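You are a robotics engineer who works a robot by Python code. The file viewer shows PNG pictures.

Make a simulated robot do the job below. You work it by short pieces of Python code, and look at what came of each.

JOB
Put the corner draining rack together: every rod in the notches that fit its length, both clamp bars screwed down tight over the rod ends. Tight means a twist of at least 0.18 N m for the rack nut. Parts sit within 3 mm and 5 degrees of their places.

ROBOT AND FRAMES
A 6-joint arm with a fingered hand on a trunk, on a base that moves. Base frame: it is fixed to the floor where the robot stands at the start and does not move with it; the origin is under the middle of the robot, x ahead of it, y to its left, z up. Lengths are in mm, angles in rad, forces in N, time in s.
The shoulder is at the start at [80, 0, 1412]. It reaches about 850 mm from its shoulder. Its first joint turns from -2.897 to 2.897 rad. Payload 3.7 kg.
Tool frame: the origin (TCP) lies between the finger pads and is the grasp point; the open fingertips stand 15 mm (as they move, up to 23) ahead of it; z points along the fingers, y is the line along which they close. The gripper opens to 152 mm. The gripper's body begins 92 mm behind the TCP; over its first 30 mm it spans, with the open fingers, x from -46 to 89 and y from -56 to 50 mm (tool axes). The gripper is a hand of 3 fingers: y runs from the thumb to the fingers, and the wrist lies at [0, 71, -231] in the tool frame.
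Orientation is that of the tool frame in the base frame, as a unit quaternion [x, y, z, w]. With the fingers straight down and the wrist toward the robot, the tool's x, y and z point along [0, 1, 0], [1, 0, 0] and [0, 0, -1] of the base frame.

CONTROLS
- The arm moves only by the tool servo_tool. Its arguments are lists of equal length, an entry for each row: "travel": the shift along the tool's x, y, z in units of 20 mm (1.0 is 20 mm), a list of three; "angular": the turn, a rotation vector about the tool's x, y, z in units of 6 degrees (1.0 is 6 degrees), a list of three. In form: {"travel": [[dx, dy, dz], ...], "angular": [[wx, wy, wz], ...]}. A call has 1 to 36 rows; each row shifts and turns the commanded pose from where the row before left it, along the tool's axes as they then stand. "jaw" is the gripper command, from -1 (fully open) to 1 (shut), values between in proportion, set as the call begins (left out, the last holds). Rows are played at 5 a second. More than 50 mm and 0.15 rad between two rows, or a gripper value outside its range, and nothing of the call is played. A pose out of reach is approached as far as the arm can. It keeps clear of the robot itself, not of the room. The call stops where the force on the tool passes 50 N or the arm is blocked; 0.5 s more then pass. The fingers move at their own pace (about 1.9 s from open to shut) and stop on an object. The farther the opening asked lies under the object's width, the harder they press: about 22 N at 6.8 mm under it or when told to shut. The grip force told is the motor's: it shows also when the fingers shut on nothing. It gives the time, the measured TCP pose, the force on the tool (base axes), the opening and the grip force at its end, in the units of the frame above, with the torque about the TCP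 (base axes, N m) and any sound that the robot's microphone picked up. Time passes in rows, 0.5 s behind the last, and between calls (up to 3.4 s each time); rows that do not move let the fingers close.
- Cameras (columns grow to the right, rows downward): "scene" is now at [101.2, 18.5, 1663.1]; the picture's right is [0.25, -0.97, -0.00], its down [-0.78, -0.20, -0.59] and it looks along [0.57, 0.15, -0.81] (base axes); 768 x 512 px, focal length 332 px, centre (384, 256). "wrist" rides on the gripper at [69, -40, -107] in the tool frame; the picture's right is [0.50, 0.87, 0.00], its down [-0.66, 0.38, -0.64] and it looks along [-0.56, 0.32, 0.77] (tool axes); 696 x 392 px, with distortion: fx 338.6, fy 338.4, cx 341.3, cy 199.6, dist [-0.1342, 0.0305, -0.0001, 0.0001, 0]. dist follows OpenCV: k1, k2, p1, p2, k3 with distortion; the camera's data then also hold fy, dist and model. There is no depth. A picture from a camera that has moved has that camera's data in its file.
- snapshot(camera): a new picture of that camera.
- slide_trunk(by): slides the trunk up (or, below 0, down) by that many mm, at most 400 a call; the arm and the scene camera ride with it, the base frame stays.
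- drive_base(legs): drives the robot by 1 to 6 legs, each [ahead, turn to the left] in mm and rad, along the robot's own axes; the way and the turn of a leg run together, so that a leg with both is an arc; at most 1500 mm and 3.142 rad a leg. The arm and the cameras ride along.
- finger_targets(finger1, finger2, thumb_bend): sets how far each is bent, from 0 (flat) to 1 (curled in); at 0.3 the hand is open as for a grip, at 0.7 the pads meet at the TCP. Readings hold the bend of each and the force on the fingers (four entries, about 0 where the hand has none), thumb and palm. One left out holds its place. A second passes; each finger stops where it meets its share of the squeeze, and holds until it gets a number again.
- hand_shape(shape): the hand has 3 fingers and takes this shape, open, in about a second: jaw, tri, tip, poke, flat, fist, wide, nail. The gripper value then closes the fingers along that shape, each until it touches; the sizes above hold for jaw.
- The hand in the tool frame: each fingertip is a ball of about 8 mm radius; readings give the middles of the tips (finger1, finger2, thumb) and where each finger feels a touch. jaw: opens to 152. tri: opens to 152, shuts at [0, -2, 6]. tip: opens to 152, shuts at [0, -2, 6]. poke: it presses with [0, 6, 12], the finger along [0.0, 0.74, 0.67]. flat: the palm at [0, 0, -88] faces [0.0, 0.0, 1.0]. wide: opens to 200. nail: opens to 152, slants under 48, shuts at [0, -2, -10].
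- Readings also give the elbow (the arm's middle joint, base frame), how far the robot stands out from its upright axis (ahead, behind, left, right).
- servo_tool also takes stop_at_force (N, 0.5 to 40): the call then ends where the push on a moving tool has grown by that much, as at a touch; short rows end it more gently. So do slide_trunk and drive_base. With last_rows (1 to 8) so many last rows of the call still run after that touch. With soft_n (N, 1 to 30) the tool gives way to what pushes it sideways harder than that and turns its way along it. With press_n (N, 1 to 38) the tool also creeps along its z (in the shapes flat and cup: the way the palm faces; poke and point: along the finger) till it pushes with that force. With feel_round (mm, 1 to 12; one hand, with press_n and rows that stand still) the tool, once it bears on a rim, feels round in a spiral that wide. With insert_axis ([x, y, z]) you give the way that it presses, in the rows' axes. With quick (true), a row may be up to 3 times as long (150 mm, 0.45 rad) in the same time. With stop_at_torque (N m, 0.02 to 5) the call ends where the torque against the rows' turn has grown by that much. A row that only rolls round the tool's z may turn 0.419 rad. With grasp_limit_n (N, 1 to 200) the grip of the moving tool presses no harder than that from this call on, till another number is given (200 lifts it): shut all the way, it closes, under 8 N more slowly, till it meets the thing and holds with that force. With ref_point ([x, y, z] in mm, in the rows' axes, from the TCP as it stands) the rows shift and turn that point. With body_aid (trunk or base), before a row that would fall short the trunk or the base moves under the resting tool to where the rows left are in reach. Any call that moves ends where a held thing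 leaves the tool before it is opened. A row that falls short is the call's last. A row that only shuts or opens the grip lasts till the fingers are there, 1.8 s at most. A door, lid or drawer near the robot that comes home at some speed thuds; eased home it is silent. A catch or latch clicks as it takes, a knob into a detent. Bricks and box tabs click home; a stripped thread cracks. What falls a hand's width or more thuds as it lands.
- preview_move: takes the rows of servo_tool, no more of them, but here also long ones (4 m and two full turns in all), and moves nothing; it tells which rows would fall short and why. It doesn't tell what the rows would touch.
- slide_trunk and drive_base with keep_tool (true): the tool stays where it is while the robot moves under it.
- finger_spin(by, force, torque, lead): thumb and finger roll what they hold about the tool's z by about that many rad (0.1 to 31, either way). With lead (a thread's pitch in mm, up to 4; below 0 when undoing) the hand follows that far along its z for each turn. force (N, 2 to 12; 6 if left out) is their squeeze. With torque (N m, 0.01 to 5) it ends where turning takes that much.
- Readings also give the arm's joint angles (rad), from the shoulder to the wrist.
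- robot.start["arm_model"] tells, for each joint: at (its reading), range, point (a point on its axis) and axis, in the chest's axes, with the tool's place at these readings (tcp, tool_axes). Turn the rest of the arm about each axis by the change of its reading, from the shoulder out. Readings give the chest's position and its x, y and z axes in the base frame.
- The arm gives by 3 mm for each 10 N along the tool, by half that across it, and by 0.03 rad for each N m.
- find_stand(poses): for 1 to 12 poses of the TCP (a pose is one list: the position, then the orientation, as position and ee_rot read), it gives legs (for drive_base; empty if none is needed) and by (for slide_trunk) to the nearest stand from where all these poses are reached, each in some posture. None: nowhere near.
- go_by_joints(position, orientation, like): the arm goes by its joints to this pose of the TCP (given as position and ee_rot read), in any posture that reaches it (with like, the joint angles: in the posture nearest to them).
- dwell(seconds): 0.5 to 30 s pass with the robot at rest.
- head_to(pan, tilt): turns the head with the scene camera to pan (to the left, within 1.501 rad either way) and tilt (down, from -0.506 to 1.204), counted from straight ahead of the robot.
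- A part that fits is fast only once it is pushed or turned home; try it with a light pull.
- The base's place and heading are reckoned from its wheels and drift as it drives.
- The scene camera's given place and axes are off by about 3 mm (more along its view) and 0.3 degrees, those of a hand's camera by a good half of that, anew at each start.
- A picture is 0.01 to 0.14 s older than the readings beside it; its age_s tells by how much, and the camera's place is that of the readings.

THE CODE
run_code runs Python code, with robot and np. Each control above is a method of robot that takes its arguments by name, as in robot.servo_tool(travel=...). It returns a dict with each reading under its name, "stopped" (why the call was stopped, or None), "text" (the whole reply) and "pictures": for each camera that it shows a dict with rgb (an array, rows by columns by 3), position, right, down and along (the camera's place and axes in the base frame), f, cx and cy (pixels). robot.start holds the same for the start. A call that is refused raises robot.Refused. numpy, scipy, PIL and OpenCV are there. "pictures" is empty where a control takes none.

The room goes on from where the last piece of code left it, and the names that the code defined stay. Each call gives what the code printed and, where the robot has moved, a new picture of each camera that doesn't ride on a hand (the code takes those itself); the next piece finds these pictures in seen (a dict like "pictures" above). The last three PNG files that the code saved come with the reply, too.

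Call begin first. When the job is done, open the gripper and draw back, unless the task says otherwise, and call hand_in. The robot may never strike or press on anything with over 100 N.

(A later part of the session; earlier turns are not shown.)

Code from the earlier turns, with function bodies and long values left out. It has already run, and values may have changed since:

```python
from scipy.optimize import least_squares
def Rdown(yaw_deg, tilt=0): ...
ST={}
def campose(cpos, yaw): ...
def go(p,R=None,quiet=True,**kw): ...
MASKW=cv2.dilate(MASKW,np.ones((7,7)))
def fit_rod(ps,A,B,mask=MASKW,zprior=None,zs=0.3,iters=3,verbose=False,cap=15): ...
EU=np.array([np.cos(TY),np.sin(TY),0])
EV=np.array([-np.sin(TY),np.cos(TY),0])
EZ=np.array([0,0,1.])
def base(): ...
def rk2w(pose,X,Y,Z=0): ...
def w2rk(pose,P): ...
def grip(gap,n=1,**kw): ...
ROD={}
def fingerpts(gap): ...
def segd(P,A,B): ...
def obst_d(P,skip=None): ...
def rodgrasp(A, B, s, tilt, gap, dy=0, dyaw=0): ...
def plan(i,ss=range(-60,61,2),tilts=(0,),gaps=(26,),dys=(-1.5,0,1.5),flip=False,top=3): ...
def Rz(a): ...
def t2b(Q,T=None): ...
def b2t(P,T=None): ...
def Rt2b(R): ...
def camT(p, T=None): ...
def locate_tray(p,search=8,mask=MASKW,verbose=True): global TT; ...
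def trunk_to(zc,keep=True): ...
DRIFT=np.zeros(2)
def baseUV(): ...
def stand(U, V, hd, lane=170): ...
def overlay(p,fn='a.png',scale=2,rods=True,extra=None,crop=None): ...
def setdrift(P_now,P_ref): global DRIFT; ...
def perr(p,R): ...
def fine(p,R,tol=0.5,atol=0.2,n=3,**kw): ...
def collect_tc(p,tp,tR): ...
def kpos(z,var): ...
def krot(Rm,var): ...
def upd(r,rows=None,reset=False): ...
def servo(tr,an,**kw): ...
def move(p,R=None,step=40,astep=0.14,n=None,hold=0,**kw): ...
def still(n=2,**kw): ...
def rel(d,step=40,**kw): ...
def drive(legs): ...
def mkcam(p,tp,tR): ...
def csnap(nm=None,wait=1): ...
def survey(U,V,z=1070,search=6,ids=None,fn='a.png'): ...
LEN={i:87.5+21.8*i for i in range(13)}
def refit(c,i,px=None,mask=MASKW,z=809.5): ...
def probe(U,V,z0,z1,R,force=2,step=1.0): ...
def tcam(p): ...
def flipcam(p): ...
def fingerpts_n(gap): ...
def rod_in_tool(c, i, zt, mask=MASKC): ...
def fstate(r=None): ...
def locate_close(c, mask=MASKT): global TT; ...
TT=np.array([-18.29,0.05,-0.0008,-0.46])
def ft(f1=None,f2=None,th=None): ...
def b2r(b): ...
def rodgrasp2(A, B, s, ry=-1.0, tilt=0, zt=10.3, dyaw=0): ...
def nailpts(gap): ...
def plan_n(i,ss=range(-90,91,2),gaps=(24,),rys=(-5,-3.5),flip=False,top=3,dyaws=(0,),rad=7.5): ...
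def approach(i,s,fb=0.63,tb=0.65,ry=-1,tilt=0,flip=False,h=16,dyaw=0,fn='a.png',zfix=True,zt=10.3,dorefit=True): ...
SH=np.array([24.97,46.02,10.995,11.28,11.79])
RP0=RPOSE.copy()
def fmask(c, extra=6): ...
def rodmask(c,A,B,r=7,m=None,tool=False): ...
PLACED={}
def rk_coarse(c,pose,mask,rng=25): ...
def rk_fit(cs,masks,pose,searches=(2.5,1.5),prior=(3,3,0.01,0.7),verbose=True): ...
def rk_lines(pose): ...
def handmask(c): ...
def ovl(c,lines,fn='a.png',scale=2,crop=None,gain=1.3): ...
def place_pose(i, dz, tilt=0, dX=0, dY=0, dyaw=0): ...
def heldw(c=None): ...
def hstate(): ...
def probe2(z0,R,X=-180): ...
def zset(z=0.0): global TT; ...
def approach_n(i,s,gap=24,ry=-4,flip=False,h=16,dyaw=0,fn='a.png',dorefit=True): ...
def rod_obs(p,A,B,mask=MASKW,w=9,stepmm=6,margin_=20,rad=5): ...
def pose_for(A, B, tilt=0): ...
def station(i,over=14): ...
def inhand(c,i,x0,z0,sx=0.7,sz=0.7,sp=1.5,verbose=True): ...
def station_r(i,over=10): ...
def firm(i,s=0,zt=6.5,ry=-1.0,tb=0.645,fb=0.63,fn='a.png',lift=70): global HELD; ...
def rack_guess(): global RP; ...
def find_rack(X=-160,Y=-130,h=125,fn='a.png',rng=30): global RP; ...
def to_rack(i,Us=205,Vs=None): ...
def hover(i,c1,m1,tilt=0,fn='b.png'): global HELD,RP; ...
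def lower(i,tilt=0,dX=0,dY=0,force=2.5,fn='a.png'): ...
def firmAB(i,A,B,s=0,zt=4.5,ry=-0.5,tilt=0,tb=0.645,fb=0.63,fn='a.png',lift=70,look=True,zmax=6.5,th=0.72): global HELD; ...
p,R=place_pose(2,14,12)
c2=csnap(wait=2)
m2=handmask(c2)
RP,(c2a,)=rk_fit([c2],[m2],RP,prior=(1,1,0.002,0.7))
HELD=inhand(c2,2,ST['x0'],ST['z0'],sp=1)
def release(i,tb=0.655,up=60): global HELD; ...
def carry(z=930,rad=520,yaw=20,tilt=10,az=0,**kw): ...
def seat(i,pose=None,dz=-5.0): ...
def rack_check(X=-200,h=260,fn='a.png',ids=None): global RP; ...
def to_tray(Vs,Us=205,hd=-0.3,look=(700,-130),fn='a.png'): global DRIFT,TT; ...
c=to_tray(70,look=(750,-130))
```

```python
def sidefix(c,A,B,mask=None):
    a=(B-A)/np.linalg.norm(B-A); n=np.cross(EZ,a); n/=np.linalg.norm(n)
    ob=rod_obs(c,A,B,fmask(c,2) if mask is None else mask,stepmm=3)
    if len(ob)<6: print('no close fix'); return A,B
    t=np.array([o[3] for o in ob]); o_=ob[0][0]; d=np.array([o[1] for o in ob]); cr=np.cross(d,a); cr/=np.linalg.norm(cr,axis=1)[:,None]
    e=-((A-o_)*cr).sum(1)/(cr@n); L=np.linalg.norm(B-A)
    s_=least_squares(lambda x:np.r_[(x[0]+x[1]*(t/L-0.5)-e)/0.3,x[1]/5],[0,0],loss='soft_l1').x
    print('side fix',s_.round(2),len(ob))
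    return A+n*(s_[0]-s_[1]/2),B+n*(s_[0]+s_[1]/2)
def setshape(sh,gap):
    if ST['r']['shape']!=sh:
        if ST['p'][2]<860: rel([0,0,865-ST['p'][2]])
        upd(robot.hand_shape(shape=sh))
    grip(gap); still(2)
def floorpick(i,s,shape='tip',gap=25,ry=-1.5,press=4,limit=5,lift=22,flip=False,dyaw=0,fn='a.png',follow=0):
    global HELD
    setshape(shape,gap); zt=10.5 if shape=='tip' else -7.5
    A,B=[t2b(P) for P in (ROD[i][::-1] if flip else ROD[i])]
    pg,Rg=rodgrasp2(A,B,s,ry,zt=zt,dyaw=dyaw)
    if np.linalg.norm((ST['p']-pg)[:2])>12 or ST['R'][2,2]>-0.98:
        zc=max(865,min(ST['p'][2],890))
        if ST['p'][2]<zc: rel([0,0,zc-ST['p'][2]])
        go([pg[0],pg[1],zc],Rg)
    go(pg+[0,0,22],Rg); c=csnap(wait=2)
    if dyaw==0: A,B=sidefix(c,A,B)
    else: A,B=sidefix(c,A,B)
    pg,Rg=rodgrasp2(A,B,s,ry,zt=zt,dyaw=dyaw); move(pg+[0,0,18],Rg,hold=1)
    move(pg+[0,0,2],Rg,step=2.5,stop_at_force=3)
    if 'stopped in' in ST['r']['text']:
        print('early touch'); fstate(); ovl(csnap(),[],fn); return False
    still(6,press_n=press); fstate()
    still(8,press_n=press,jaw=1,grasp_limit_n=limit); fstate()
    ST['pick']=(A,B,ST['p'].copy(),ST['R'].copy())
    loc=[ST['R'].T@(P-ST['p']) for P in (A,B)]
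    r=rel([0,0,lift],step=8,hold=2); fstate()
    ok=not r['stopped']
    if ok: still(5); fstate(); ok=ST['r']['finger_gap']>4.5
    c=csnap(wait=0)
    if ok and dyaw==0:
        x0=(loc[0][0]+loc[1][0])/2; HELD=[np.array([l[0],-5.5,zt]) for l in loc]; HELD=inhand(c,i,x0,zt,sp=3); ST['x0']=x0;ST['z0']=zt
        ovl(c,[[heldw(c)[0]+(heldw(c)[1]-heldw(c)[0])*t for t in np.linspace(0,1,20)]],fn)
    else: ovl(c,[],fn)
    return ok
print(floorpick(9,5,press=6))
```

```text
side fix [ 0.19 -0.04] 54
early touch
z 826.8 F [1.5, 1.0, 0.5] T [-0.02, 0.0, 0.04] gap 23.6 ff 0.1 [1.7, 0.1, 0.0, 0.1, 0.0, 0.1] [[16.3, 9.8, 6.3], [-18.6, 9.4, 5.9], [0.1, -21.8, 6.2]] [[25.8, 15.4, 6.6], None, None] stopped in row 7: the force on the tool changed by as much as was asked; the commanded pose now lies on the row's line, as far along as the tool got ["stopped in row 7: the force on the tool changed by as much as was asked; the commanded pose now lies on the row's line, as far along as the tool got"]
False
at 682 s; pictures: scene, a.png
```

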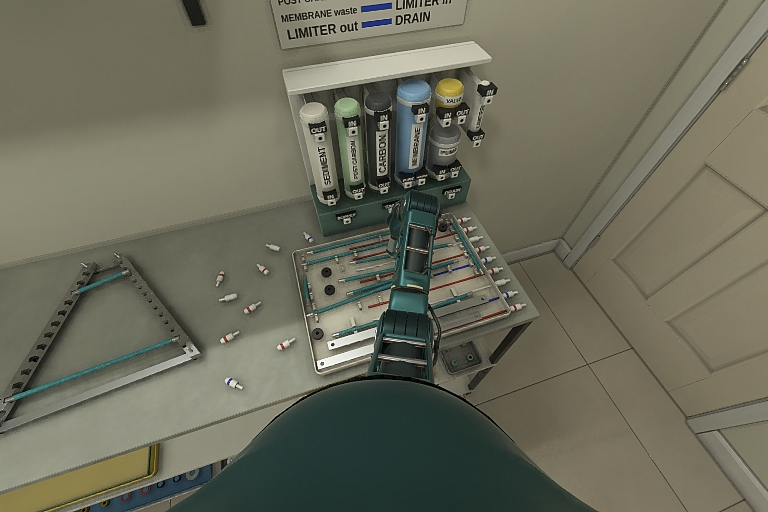

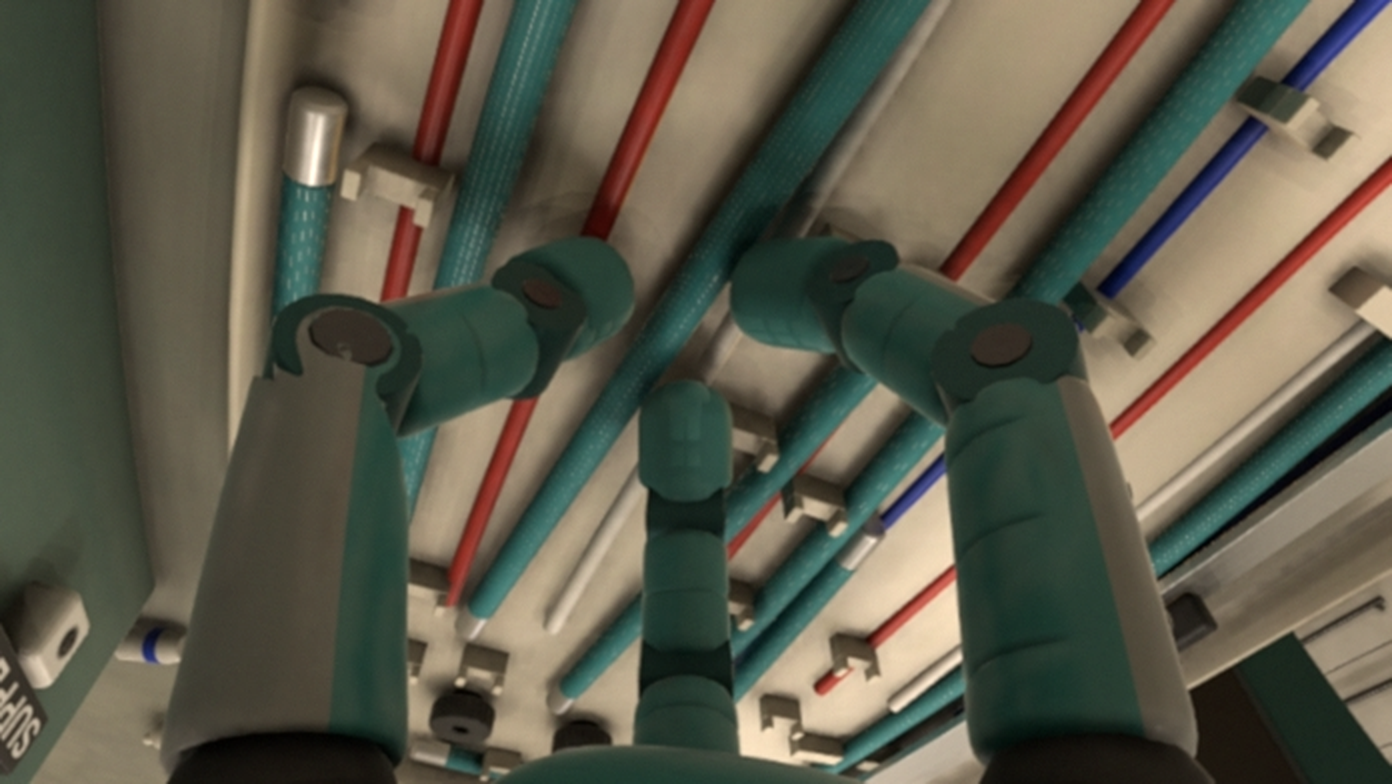

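```python
rel([0,0,20],step=8)
def fpts(rs,zt=6):
    out=[]
    for (dx,dy),r in zip(((0.866,0.5),(-0.866,0.5),(0,-1)),rs):
        for rr,z in ((r+1.2,zt+0.5),(r+3.6,zt-4.5),(r+6,zt-9),(r+8.3,zt-13.5),(r+10.8,zt-18),(r+15,zt-25),(r+20,zt-32)):
            out.append((dx*rr,dy*rr,z))
    return np.array(out)
def plan_t(i,ss=range(-60,61,2),gaps=(25,),rys=(-1.5,),flip=False,top=3,dyaws=(0,),rad=9.0,w=0.03):
    A,B=ROD[i][::-1] if flip else ROD[i]; L=np.linalg.norm(B-A); out=[]
    for s in ss:
      if abs(s)>L/2-18: continue
      for g in gaps:
        for ry in rys:
          for dw in dyaws:
            p,R=rodgrasp2(A,B,s,ry,zt=10.5,dyaw=dw); r=(g+16)/2
            c=min(obst_d(p+fpts([r]*3)@R.T,i).min(),obst_d(p+fpts([8,8,16])@R.T,i).min())-rad
            out.append((round(min(c,2.5)-abs(s)*w,2),s,g,ry,dw,round(c,1)))
    out.sort(reverse=True); return [tuple(float(x) for x in o) for o in out[:top]]
for i in sorted(ROD): print(i,plan_t(i,top=2))
s=plan_t(9)[0][1]
print(floorpick(9,s,press=6))
```

```text
0 [(-9.0, 0.0, 25.0, -1.5, 0.0, -9.0), (-9.06, 2.0, 25.0, -1.5, 0.0, -9.0)]
1 [(-9.0, 0.0, 25.0, -1.5, 0.0, -9.0), (-9.06, 2.0, 25.0, -1.5, 0.0, -9.0)]
3 [(-7.27, 2.0, 25.0, -1.5, 0.0, -7.2), (-7.33, 4.0, 25.0, -1.5, 0.0, -7.2)]
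4 [(-9.0, 0.0, 25.0, -1.5, 0.0, -9.0), (-9.06, 2.0, 25.0, -1.5, 0.0, -9.0)]
5 [(-9.0, 0.0, 25.0, -1.5, 0.0, -9.0), (-9.06, 2.0, 25.0, -1.5, 0.0, -9.0)]
6 [(1.06, -48.0, 25.0, -1.5, 0.0, 3.3), (1.0, -50.0, 25.0, -1.5, 0.0, 5.2)]
7 [(1.54, -32.0, 25.0, -1.5, 0.0, 3.5), (1.48, -34.0, 25.0, -1.5, 0.0, 3.2)]
8 [(-9.0, 0.0, 25.0, -1.5, 0.0, -9.0), (-9.06, 2.0, 25.0, -1.5, 0.0, -9.0)]
9 [(2.2, -10.0, 25.0, -1.5, 0.0, 2.9), (2.14, -12.0, 25.0, -1.5, 0.0, 4.3)]
10 [(-6.38, 6.0, 25.0, -1.5, 0.0, -6.2), (-6.61, 8.0, 25.0, -1.5, 0.0, -6.4)]
12 [(-0.13, 4.0, 25.0, -1.5, 0.0, -0.0), (-0.18, 6.0, 25.0, -1.5, 0.0, -0.0)]
side fix [ 0.09 -0.09] 47
z 819.0 F [-0.44, 0.32, 4.32] T [0.02, 0.08, 0.02] gap 26.0 ff 0.1 [1.1, 3.7, 0.0, 0.0, 0.3, 0.0] [[18.0, 10.1, 5.8], [-18.6, 9.4, 5.9], [0.0, -20.7, 6.2]] [[14.9, 10.5, 14.6], [-16.4, 11.0, 14.8], [-3.0, -22.3, 15.7]]  []
z 819.4 F [-0.42, -0.68, 5.94] T [0.02, -0.08, -0.07] gap 7.5 ff 4.8 [6.2, 5.7, 0.0, 0.1, 10.0, 0.0] [[7.8, 3.9, 5.9], [-6.9, 4.2, 5.1], [-0.3, -16.4, 6.2]] [[4.4, 1.3, 6.6], [-3.0, 1.8, 7.3], [-0.4, -12.9, 12.8]]  []
z 831.7 F [-0.1, 0.9, -0.3] T [-0.02, -0.02, 0.01] gap 0.0 ff 3.0 [0.0, 0.1, 0.0, 0.0, 0.0, 0.0] [[7.3, 4.6, 8.0], [-6.9, 4.0, 8.1], [-0.1, -9.4, 7.0]] None stopped in row 4: the held thing left the tool; the commanded pose is now the measured one ['stopped in row 4: the held thing left the tool; the commanded pose is now the measured one']
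False
at 694 s; pictures: scene, a.png
```

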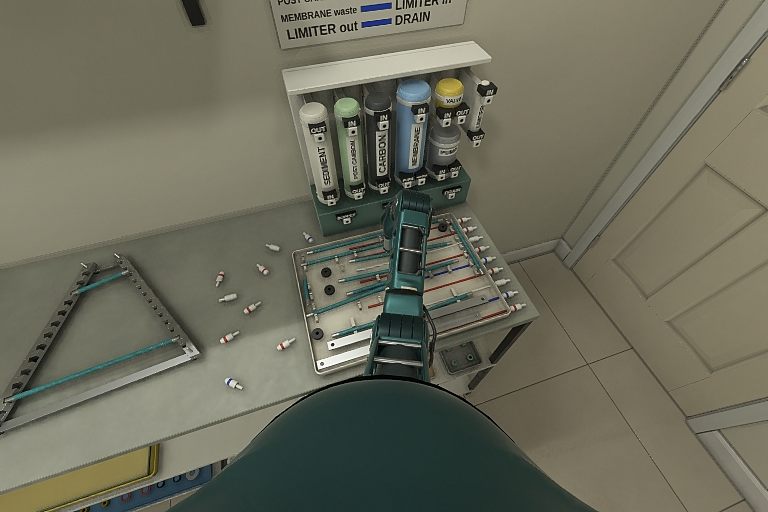

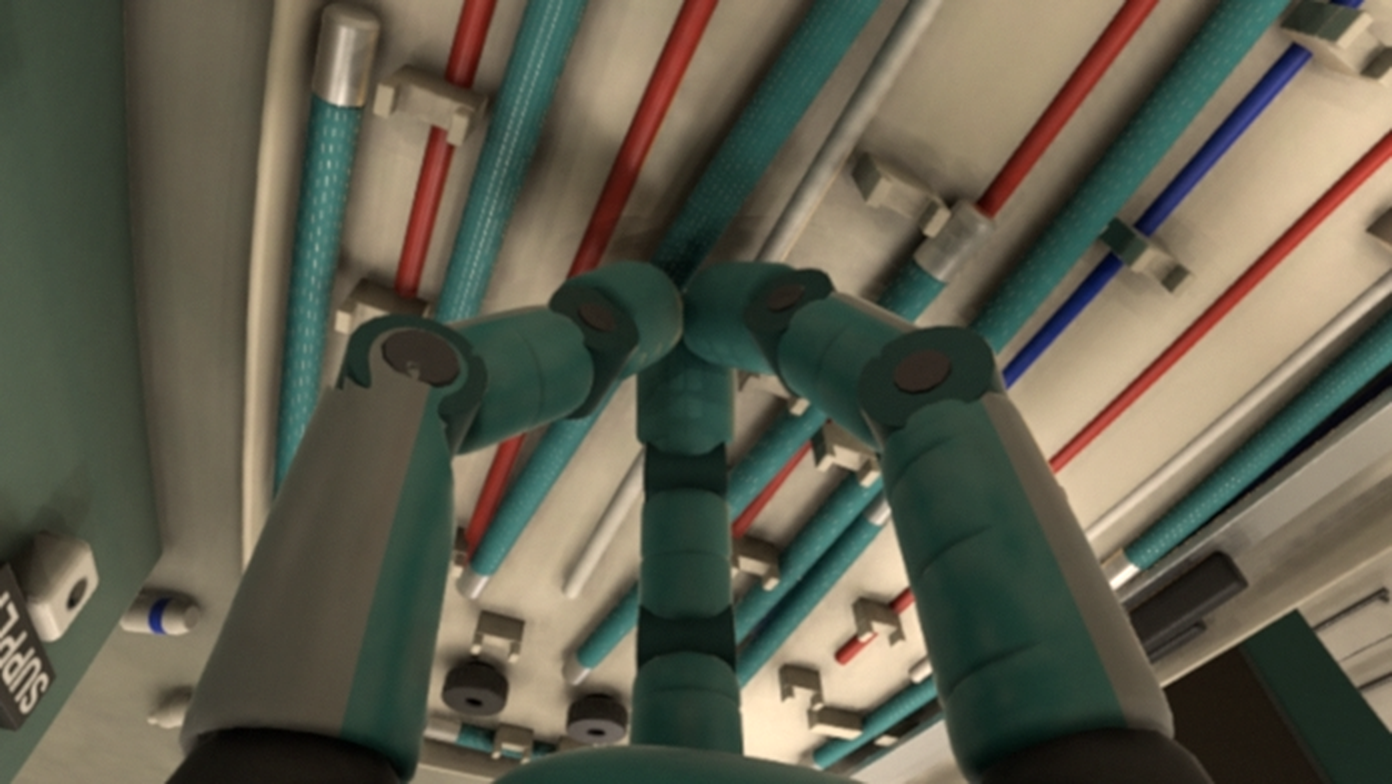

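```python
def floorpick3(i,s,fb=0.635,tb=0.65,ry=-1.2,press=4,limit=6,lift=22,fn='a.png',th=0.70,dyaw=0,flip=False):
    global HELD
    if ST['p'][2]<835: rel([0,0,840-ST['p'][2]],step=10)
    if ST['r']['shape'] not in('tip','fingers'): setshape('tip',28)
    still(1,grasp_limit_n=limit); ft(fb,fb,tb); still(1); zt=10.5
    A,B=[t2b(P) for P in (ROD[i][::-1] if flip else ROD[i])]
    pg,Rg=rodgrasp2(A,B,s,ry,zt=zt,dyaw=dyaw)
    if np.linalg.norm((ST['p']-pg)[:2])>12 or ST['R'][2,2]>-0.98:
        zc=max(860,min(ST['p'][2],890))
        if ST['p'][2]<zc: rel([0,0,zc-ST['p'][2]])
        go([pg[0],pg[1],zc],Rg)
    go(pg+[0,0,22],Rg); c=csnap(wait=2)
    A,B=sidefix(c,A,B); ROD[i]=[b2t(A),b2t(B)][::-1 if flip else 1]
    pg,Rg=rodgrasp2(A,B,s,ry,zt=zt,dyaw=dyaw); move(pg+[0,0,18],Rg,hold=1)
    move(pg+[0,0,2],Rg,step=2.5,stop_at_force=3)
    if 'stopped in' in ST['r']['text']:
        print('early touch'); fstate(); ovl(csnap(),[],fn); return False
    still(6,press_n=press); fstate()
    ft(th=th); still(8); fstate()
    loc=[ST['R'].T@(P-ST['p']) for P in (A,B)]
    r=rel([0,0,lift],step=8,hold=2); fstate()
    ok=not r['stopped']
    if ok: still(5); fstate(); ok=ST['r']['finger forces'][4]>1.5
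    c=csnap(wait=0)
    if ok:
        x0=(loc[0][0]+loc[1][0])/2; HELD=[np.array([l[0],0.5,zt]) for l in loc]; HELD=inhand(c,i,x0,zt,sp=3); ST['x0']=x0;ST['z0']=zt
        ovl(c,[[heldw(c)[0]+(heldw(c)[1]-heldw(c)[0])*t for t in np.linspace(0,1,20)]],fn)
    else: ovl(c,[],fn)
    return ok
ROD[9]=[P+[3.5,0,0] for P in ROD[9]]
print(floorpick3(9,-10,limit=6))
```

```text
side fix [ 2.07 -0.95] 43
z 820.5 F [-0.71, 0.06, 3.29] T [0.07, 0.09, -0.01] gap 18.2 ff 1.9 [0.9, 3.8, 0.1, 0.0, 0.0, 0.0] [[18.1, 10.0, 7.6], [-18.1, 10.1, 7.1], [0.2, -17.3, 6.1]] [[16.0, 10.8, 15.8], [-16.4, 10.4, 16.0], None]  []
z 821.0 F [1.16, -0.27, 5.08] T [-0.08, 0.03, 0.02] gap 11.7 ff 8.3 [5.6, 3.6, 0.0, 0.0, 6.1, 0.0] [[18.8, 9.9, 7.0], [-18.9, 11.3, 6.7], [0.0, -9.1, 5.9]] [[18.4, 7.1, 11.7], [-18.2, 6.3, 10.8], [-0.2, -3.9, 8.9]]  []
z 830.9 F [-0.6, 0.1, -0.3] T [-0.01, 0.01, 0.0] gap 7.3 ff 0.1 [0.0, 0.1, 0.1, 0.0, 0.1, 0.0] [[16.7, 10.1, 7.5], [-18.4, 10.1, 7.5], [0.2, -4.1, 2.6]] None stopped in row 4: the held thing left the tool; the commanded pose is now the measured one ['stopped in row 4: the held thing left the tool; the commanded pose is now the measured one']
False
at 706 s; pictures: scene, a.png
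```

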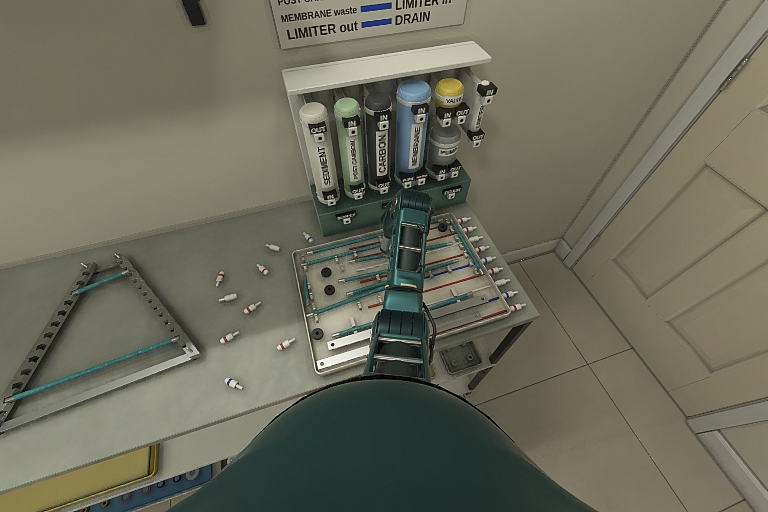

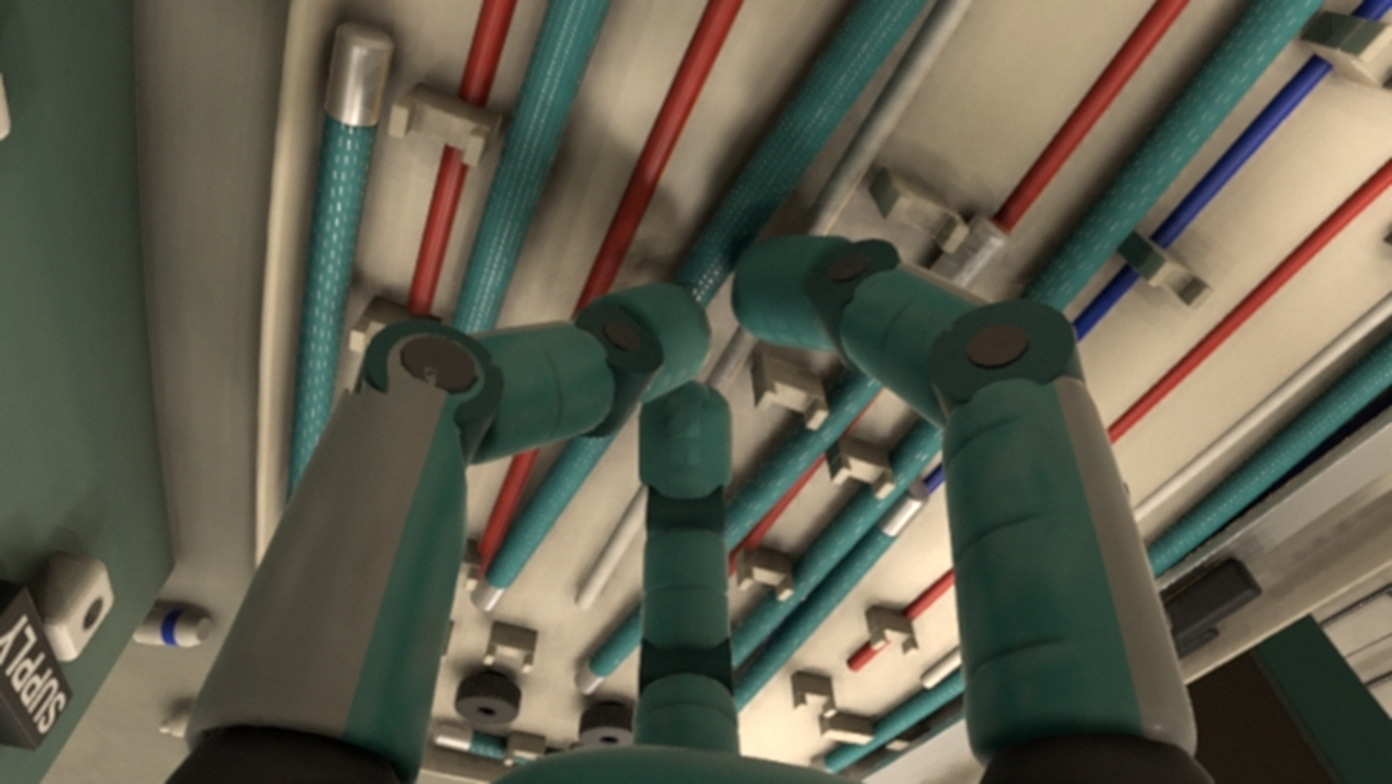

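```python
import inspect
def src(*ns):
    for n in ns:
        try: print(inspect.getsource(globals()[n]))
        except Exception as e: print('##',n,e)
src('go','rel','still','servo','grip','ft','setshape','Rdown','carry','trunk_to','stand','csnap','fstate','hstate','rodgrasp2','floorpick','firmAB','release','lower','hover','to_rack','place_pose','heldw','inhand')
```

```text
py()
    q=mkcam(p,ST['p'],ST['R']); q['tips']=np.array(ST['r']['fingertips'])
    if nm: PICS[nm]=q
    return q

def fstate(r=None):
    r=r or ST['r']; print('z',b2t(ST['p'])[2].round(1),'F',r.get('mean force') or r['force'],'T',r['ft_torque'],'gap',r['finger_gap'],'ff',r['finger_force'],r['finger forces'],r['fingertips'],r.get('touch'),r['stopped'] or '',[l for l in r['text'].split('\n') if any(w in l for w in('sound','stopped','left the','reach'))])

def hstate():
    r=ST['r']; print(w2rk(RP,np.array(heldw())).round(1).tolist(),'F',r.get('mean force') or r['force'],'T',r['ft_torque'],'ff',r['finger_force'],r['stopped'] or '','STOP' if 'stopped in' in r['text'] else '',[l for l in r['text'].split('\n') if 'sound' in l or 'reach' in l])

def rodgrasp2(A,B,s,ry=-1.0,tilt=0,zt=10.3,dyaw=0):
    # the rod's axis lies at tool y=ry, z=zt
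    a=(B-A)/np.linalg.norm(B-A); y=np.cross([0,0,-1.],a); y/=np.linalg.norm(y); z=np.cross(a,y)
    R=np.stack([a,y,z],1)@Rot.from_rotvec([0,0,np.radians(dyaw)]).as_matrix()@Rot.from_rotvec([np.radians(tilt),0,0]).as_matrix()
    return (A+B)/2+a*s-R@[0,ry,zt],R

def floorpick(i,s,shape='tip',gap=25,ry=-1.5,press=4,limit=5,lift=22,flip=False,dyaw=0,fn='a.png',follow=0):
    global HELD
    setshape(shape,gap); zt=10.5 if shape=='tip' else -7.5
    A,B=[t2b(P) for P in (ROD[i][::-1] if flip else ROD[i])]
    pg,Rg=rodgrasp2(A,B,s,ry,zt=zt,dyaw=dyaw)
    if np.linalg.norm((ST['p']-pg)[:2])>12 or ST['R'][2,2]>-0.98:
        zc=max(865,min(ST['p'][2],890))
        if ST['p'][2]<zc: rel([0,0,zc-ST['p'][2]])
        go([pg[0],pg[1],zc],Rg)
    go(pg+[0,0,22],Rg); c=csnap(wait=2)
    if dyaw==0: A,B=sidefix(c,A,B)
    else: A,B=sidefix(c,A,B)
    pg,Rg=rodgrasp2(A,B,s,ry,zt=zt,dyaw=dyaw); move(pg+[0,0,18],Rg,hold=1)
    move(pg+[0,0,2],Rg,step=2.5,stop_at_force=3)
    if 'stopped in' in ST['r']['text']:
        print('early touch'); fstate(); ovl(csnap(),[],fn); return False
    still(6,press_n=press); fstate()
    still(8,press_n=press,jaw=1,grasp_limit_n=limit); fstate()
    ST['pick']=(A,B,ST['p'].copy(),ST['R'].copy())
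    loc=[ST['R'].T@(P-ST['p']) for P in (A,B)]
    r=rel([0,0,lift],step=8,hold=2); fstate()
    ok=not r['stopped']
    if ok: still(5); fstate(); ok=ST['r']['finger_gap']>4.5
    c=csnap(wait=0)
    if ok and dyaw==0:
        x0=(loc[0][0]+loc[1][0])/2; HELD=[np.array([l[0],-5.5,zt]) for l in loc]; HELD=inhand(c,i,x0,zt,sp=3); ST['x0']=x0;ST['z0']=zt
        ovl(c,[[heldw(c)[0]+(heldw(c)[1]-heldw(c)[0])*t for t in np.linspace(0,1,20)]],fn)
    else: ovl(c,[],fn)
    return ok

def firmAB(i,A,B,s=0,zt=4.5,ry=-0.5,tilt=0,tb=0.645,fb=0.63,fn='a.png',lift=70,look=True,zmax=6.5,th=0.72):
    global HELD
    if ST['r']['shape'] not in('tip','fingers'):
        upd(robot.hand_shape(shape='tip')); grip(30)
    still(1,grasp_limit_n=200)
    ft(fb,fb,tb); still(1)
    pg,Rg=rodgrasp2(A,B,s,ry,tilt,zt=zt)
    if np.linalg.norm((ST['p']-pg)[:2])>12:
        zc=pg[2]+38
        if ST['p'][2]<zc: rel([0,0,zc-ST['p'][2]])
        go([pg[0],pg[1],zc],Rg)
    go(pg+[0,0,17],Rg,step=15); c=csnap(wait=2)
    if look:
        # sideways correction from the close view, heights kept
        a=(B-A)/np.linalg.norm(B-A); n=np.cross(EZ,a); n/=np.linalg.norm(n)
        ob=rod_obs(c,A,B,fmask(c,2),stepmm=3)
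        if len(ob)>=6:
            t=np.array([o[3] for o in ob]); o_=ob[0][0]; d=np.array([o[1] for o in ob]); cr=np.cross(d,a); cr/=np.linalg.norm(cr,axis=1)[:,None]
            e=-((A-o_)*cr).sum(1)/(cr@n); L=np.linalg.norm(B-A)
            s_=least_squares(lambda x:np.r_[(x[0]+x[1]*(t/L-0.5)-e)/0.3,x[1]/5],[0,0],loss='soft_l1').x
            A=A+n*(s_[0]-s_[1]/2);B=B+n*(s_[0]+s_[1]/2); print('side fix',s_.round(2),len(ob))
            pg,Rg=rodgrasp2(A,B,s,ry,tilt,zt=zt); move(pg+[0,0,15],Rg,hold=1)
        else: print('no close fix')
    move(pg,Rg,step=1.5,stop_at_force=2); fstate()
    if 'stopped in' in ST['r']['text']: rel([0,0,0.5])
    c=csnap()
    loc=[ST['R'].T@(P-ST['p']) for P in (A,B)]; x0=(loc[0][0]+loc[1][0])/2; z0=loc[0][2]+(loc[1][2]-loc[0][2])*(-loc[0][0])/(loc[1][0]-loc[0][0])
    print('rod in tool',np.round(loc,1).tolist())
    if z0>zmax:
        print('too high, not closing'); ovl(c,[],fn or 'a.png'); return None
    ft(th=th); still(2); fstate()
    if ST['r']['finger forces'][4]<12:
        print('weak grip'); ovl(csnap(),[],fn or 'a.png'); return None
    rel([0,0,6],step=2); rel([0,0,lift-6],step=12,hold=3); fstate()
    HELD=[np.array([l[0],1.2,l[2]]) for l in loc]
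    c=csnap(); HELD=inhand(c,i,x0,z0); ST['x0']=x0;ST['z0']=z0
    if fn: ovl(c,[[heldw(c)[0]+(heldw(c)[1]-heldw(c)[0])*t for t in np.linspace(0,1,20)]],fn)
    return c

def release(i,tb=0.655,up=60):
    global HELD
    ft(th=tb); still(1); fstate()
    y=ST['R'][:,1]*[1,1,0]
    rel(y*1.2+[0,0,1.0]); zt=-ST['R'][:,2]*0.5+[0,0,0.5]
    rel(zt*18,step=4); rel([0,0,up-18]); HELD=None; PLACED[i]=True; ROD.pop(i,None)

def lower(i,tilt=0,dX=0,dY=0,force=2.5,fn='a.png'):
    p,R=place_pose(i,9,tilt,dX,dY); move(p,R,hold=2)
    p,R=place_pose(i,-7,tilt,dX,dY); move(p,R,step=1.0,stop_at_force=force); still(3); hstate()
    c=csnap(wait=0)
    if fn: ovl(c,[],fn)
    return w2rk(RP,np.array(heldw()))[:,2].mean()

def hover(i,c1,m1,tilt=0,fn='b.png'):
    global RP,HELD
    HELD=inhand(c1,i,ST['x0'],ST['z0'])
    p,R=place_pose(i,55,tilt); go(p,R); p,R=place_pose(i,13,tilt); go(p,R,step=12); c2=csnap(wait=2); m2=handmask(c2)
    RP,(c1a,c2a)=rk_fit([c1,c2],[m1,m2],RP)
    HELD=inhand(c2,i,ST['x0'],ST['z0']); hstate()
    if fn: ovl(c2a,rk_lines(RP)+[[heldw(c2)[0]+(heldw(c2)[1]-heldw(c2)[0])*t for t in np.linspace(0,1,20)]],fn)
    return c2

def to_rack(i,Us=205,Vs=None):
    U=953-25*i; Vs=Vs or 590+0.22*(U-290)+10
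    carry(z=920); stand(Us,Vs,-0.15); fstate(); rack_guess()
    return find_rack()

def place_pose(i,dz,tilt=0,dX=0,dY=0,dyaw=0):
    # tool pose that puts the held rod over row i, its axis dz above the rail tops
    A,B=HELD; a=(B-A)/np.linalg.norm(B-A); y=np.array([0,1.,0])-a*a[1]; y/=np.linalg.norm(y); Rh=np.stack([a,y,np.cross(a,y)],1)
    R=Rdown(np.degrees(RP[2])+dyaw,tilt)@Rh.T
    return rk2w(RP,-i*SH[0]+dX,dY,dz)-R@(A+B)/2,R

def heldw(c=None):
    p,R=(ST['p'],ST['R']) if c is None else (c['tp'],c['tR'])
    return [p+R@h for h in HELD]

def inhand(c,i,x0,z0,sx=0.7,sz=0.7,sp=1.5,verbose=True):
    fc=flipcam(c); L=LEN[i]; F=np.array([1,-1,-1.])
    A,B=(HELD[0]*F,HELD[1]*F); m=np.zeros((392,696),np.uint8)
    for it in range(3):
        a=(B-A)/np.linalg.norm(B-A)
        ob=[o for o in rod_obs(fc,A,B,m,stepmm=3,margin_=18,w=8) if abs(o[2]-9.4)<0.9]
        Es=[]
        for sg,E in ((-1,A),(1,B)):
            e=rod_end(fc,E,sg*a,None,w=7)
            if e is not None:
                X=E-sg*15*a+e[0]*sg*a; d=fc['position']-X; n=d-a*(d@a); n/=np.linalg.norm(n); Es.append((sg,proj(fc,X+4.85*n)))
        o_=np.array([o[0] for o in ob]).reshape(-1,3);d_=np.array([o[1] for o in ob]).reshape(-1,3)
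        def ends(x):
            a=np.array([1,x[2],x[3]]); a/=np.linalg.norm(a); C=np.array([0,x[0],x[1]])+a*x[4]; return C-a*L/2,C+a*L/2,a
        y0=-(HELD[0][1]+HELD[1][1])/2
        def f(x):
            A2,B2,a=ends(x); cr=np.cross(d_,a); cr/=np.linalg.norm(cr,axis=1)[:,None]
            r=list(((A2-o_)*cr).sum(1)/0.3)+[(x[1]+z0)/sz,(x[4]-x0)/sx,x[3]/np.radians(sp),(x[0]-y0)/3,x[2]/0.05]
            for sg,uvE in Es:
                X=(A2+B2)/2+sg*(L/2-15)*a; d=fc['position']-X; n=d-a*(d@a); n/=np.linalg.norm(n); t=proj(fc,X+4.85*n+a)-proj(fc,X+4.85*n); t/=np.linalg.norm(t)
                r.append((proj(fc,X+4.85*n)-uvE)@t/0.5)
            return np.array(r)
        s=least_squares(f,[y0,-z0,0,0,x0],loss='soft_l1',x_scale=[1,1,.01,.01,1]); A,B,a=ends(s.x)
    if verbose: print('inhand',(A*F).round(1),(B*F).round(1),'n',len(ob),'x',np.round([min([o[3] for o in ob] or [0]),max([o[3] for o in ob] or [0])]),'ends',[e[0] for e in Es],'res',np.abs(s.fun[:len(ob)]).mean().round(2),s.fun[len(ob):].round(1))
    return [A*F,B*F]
at 706 s; pictures: none, as the robot has not moved
```

```python
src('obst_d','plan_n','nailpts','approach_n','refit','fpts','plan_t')
c=csnap(wait=0); overlay(c,'a.png'); print(ST['r']['text'])
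```

```text
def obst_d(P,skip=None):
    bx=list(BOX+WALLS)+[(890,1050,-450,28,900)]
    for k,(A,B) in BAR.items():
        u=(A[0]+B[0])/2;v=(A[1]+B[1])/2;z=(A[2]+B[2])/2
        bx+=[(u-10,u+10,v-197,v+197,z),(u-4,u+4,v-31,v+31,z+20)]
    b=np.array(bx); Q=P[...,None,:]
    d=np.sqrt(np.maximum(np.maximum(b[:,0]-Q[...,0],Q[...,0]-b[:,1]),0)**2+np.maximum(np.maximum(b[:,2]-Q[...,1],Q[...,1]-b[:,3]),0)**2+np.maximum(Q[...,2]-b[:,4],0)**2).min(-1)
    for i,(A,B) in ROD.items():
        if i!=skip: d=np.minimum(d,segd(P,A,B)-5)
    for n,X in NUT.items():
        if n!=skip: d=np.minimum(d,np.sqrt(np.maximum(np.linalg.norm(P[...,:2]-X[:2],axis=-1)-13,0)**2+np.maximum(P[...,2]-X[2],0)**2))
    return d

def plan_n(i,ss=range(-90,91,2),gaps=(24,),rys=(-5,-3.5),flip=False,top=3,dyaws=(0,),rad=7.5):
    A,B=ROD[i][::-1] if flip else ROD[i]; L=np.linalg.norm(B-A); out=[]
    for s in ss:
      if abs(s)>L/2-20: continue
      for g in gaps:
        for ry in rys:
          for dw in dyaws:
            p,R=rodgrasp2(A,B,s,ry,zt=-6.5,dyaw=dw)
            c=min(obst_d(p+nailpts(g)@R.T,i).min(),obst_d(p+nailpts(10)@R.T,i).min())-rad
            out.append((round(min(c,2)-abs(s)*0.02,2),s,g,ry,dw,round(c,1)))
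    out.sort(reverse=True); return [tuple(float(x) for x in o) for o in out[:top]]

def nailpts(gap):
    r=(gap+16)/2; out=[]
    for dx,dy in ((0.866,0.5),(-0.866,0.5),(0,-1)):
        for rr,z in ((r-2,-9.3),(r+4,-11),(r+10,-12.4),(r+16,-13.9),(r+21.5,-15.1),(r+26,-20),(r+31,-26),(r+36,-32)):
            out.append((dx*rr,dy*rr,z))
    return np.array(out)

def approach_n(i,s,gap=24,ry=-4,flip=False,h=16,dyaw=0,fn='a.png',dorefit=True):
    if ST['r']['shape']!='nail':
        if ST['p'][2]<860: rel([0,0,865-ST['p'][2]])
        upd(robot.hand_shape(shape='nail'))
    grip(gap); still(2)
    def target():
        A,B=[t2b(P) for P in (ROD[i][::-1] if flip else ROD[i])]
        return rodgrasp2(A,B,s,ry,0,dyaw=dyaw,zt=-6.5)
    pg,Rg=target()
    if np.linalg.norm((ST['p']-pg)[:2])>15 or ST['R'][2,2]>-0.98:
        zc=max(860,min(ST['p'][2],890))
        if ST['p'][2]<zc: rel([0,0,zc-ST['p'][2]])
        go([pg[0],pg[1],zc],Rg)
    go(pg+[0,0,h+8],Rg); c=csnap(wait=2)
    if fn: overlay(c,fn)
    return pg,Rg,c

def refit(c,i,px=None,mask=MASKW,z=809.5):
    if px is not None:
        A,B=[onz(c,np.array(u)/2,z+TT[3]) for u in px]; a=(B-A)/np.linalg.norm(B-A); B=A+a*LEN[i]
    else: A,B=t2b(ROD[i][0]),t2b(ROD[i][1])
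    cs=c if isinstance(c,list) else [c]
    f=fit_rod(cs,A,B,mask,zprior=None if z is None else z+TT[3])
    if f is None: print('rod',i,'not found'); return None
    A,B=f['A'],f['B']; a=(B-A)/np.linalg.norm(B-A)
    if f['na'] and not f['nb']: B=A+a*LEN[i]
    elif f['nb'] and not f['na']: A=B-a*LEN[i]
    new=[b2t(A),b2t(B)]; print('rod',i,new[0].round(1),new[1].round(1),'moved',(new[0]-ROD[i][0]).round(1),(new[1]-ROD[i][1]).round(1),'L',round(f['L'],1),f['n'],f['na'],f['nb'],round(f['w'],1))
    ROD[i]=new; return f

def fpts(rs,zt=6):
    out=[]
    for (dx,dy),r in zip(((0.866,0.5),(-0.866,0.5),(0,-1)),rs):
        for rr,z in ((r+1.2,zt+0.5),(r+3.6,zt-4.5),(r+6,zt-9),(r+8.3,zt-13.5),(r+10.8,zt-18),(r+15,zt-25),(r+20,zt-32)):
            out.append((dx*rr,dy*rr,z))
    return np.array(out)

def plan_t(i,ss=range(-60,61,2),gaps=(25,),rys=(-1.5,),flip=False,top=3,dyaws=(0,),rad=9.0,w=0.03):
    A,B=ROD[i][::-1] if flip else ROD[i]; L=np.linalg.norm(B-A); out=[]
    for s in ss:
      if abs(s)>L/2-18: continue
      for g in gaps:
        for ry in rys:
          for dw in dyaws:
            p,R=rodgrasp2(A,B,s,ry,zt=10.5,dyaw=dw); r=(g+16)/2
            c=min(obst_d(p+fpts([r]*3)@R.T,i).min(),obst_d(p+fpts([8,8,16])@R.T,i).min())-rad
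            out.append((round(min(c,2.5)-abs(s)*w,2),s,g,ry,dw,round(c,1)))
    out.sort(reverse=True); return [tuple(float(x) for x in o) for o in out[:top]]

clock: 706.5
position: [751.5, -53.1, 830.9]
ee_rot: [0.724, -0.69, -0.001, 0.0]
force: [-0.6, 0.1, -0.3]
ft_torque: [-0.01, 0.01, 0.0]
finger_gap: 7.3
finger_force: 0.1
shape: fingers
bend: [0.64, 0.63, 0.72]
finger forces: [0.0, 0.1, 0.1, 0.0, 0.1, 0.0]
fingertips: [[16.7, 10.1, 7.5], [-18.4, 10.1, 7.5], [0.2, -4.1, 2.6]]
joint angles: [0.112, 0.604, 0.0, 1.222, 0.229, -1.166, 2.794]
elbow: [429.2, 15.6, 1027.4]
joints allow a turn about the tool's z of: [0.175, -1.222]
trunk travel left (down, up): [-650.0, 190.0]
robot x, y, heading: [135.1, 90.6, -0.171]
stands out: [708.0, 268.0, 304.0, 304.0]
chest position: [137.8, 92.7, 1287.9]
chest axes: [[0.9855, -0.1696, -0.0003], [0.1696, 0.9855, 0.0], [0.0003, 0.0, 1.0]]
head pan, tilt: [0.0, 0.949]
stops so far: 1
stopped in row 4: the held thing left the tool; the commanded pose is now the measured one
at 706 s; pictures: a.png
```

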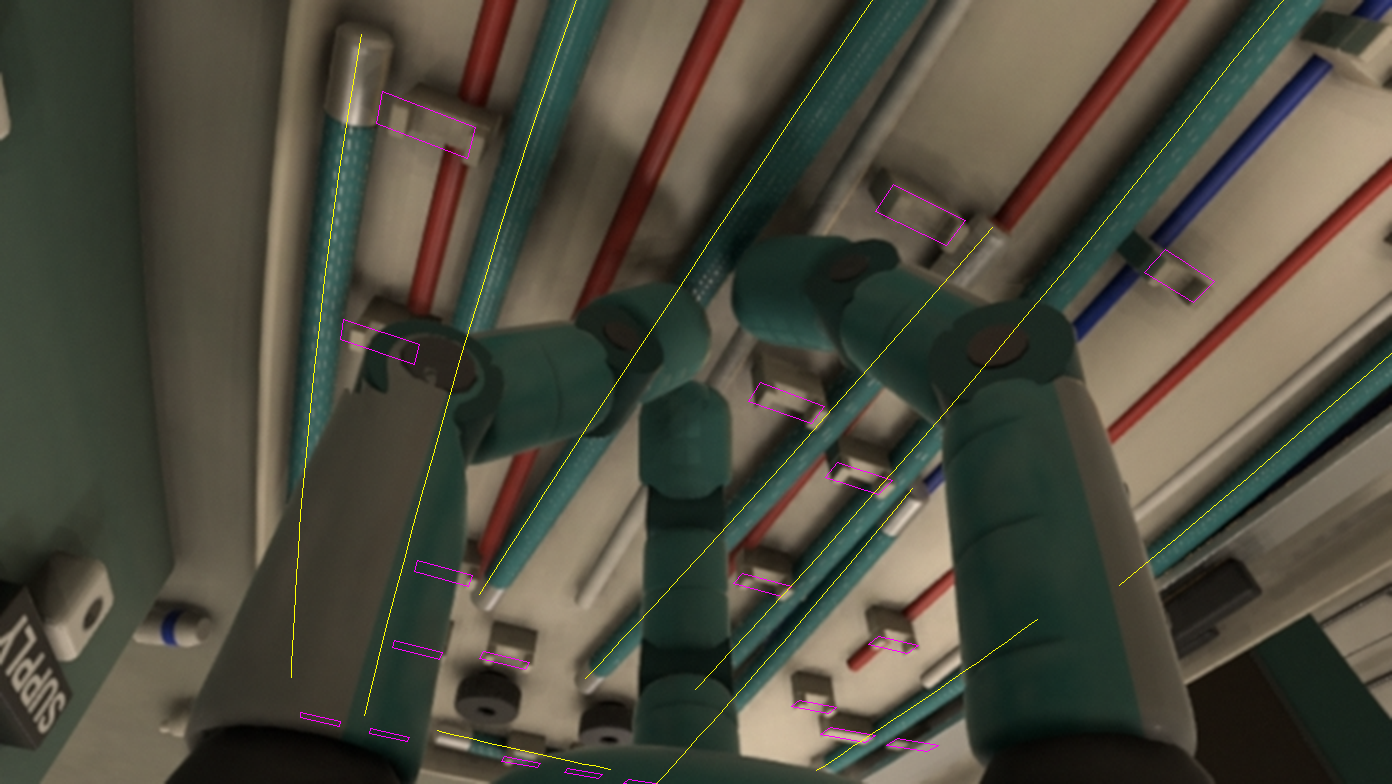

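```python
c=survey(700,-120,z=1090)
for i in sorted(ROD): refit(c,i)
overlay(c,'a.png'); ovl(c,[],'b.png')
```

```text
tray 27 / 27 [-4.5465e+01 -8.9990e-01  2.0100e-02 -5.3470e-01] res px 0.15
rod 0 [793.1 102.5 809.5] [706.  110.8 809.5] moved [-0.1 -0.5  0. ] [0.1 2.  0. ] L 87.4 3 1 0 9.5
rod 1 [ 860.8 -202.8  809.5] [ 857.6 -311.6  809.5] moved [ 1.1 -1.3  0. ] [ 2.6 -2.9  0. ] L 108.9 24 1 1 9.3
rod 3 [610.   70.6 809.5] [610.2 -82.3 809.5] moved [-0.5  0.9  0. ] [-0.3  0.2  0. ] L 152.0 32 0 1 9.5
rod 4 [ 596.4 -109.8  809.5] [ 612.5 -283.7  809.5] moved [-0.6  0.7  0. ] [-0.2  0.3  0. ] L 173.9 42 0 1 9.9
rod 5 [ 851.2 -337.3  809.5] [ 654.7 -337.   809.5] moved [ 1.  -1.8  0. ] [0.  0.7 0. ] L 196.5 50 1 0 9.4
rod 6 [748.1  22.7 809.5] [ 733.1 -195.3  809.5] moved [ 0.   0.8 -0. ] [-0.  -0.2 -0. ] L 218.6 30 1 1 9.3
rod 7 [677.5 117.1 809.5] [ 699.4 -122.   809.5] moved [0.  0.2 0. ] [-0.2  0.1  0. ] L 239.9 28 0 1 9.5
rod 8 [859.9  82.6 809.5] [ 860.3 -179.2  809.5] moved [0.2 0.4 0. ] [0.2 0.  0. ] L 261.9 37 1 1 9.4
rod 9 [798.4 -19.  809.5] [ 769.5 -301.3  809.5] moved [-1.2 -0.2  0. ] [-3.1 -0.  -0. ] L 283.7 41 1 1 9.3
rod 10 [704.8  12.3 809.5] [ 713.8 -293.5  809.5] moved [-0.   0.4 -0. ] [-0.2  0.  -0. ] L 305.9 42 1 1 9.4
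rod 12 [826.7 104.4 809.5] [ 826.3 -244.8  809.5] moved [0.2 0.3 0. ] [0.1 0.2 0. ] L 349.2 50 1 1 9.2
at 712 s; pictures: scene, a.png, b.png
```

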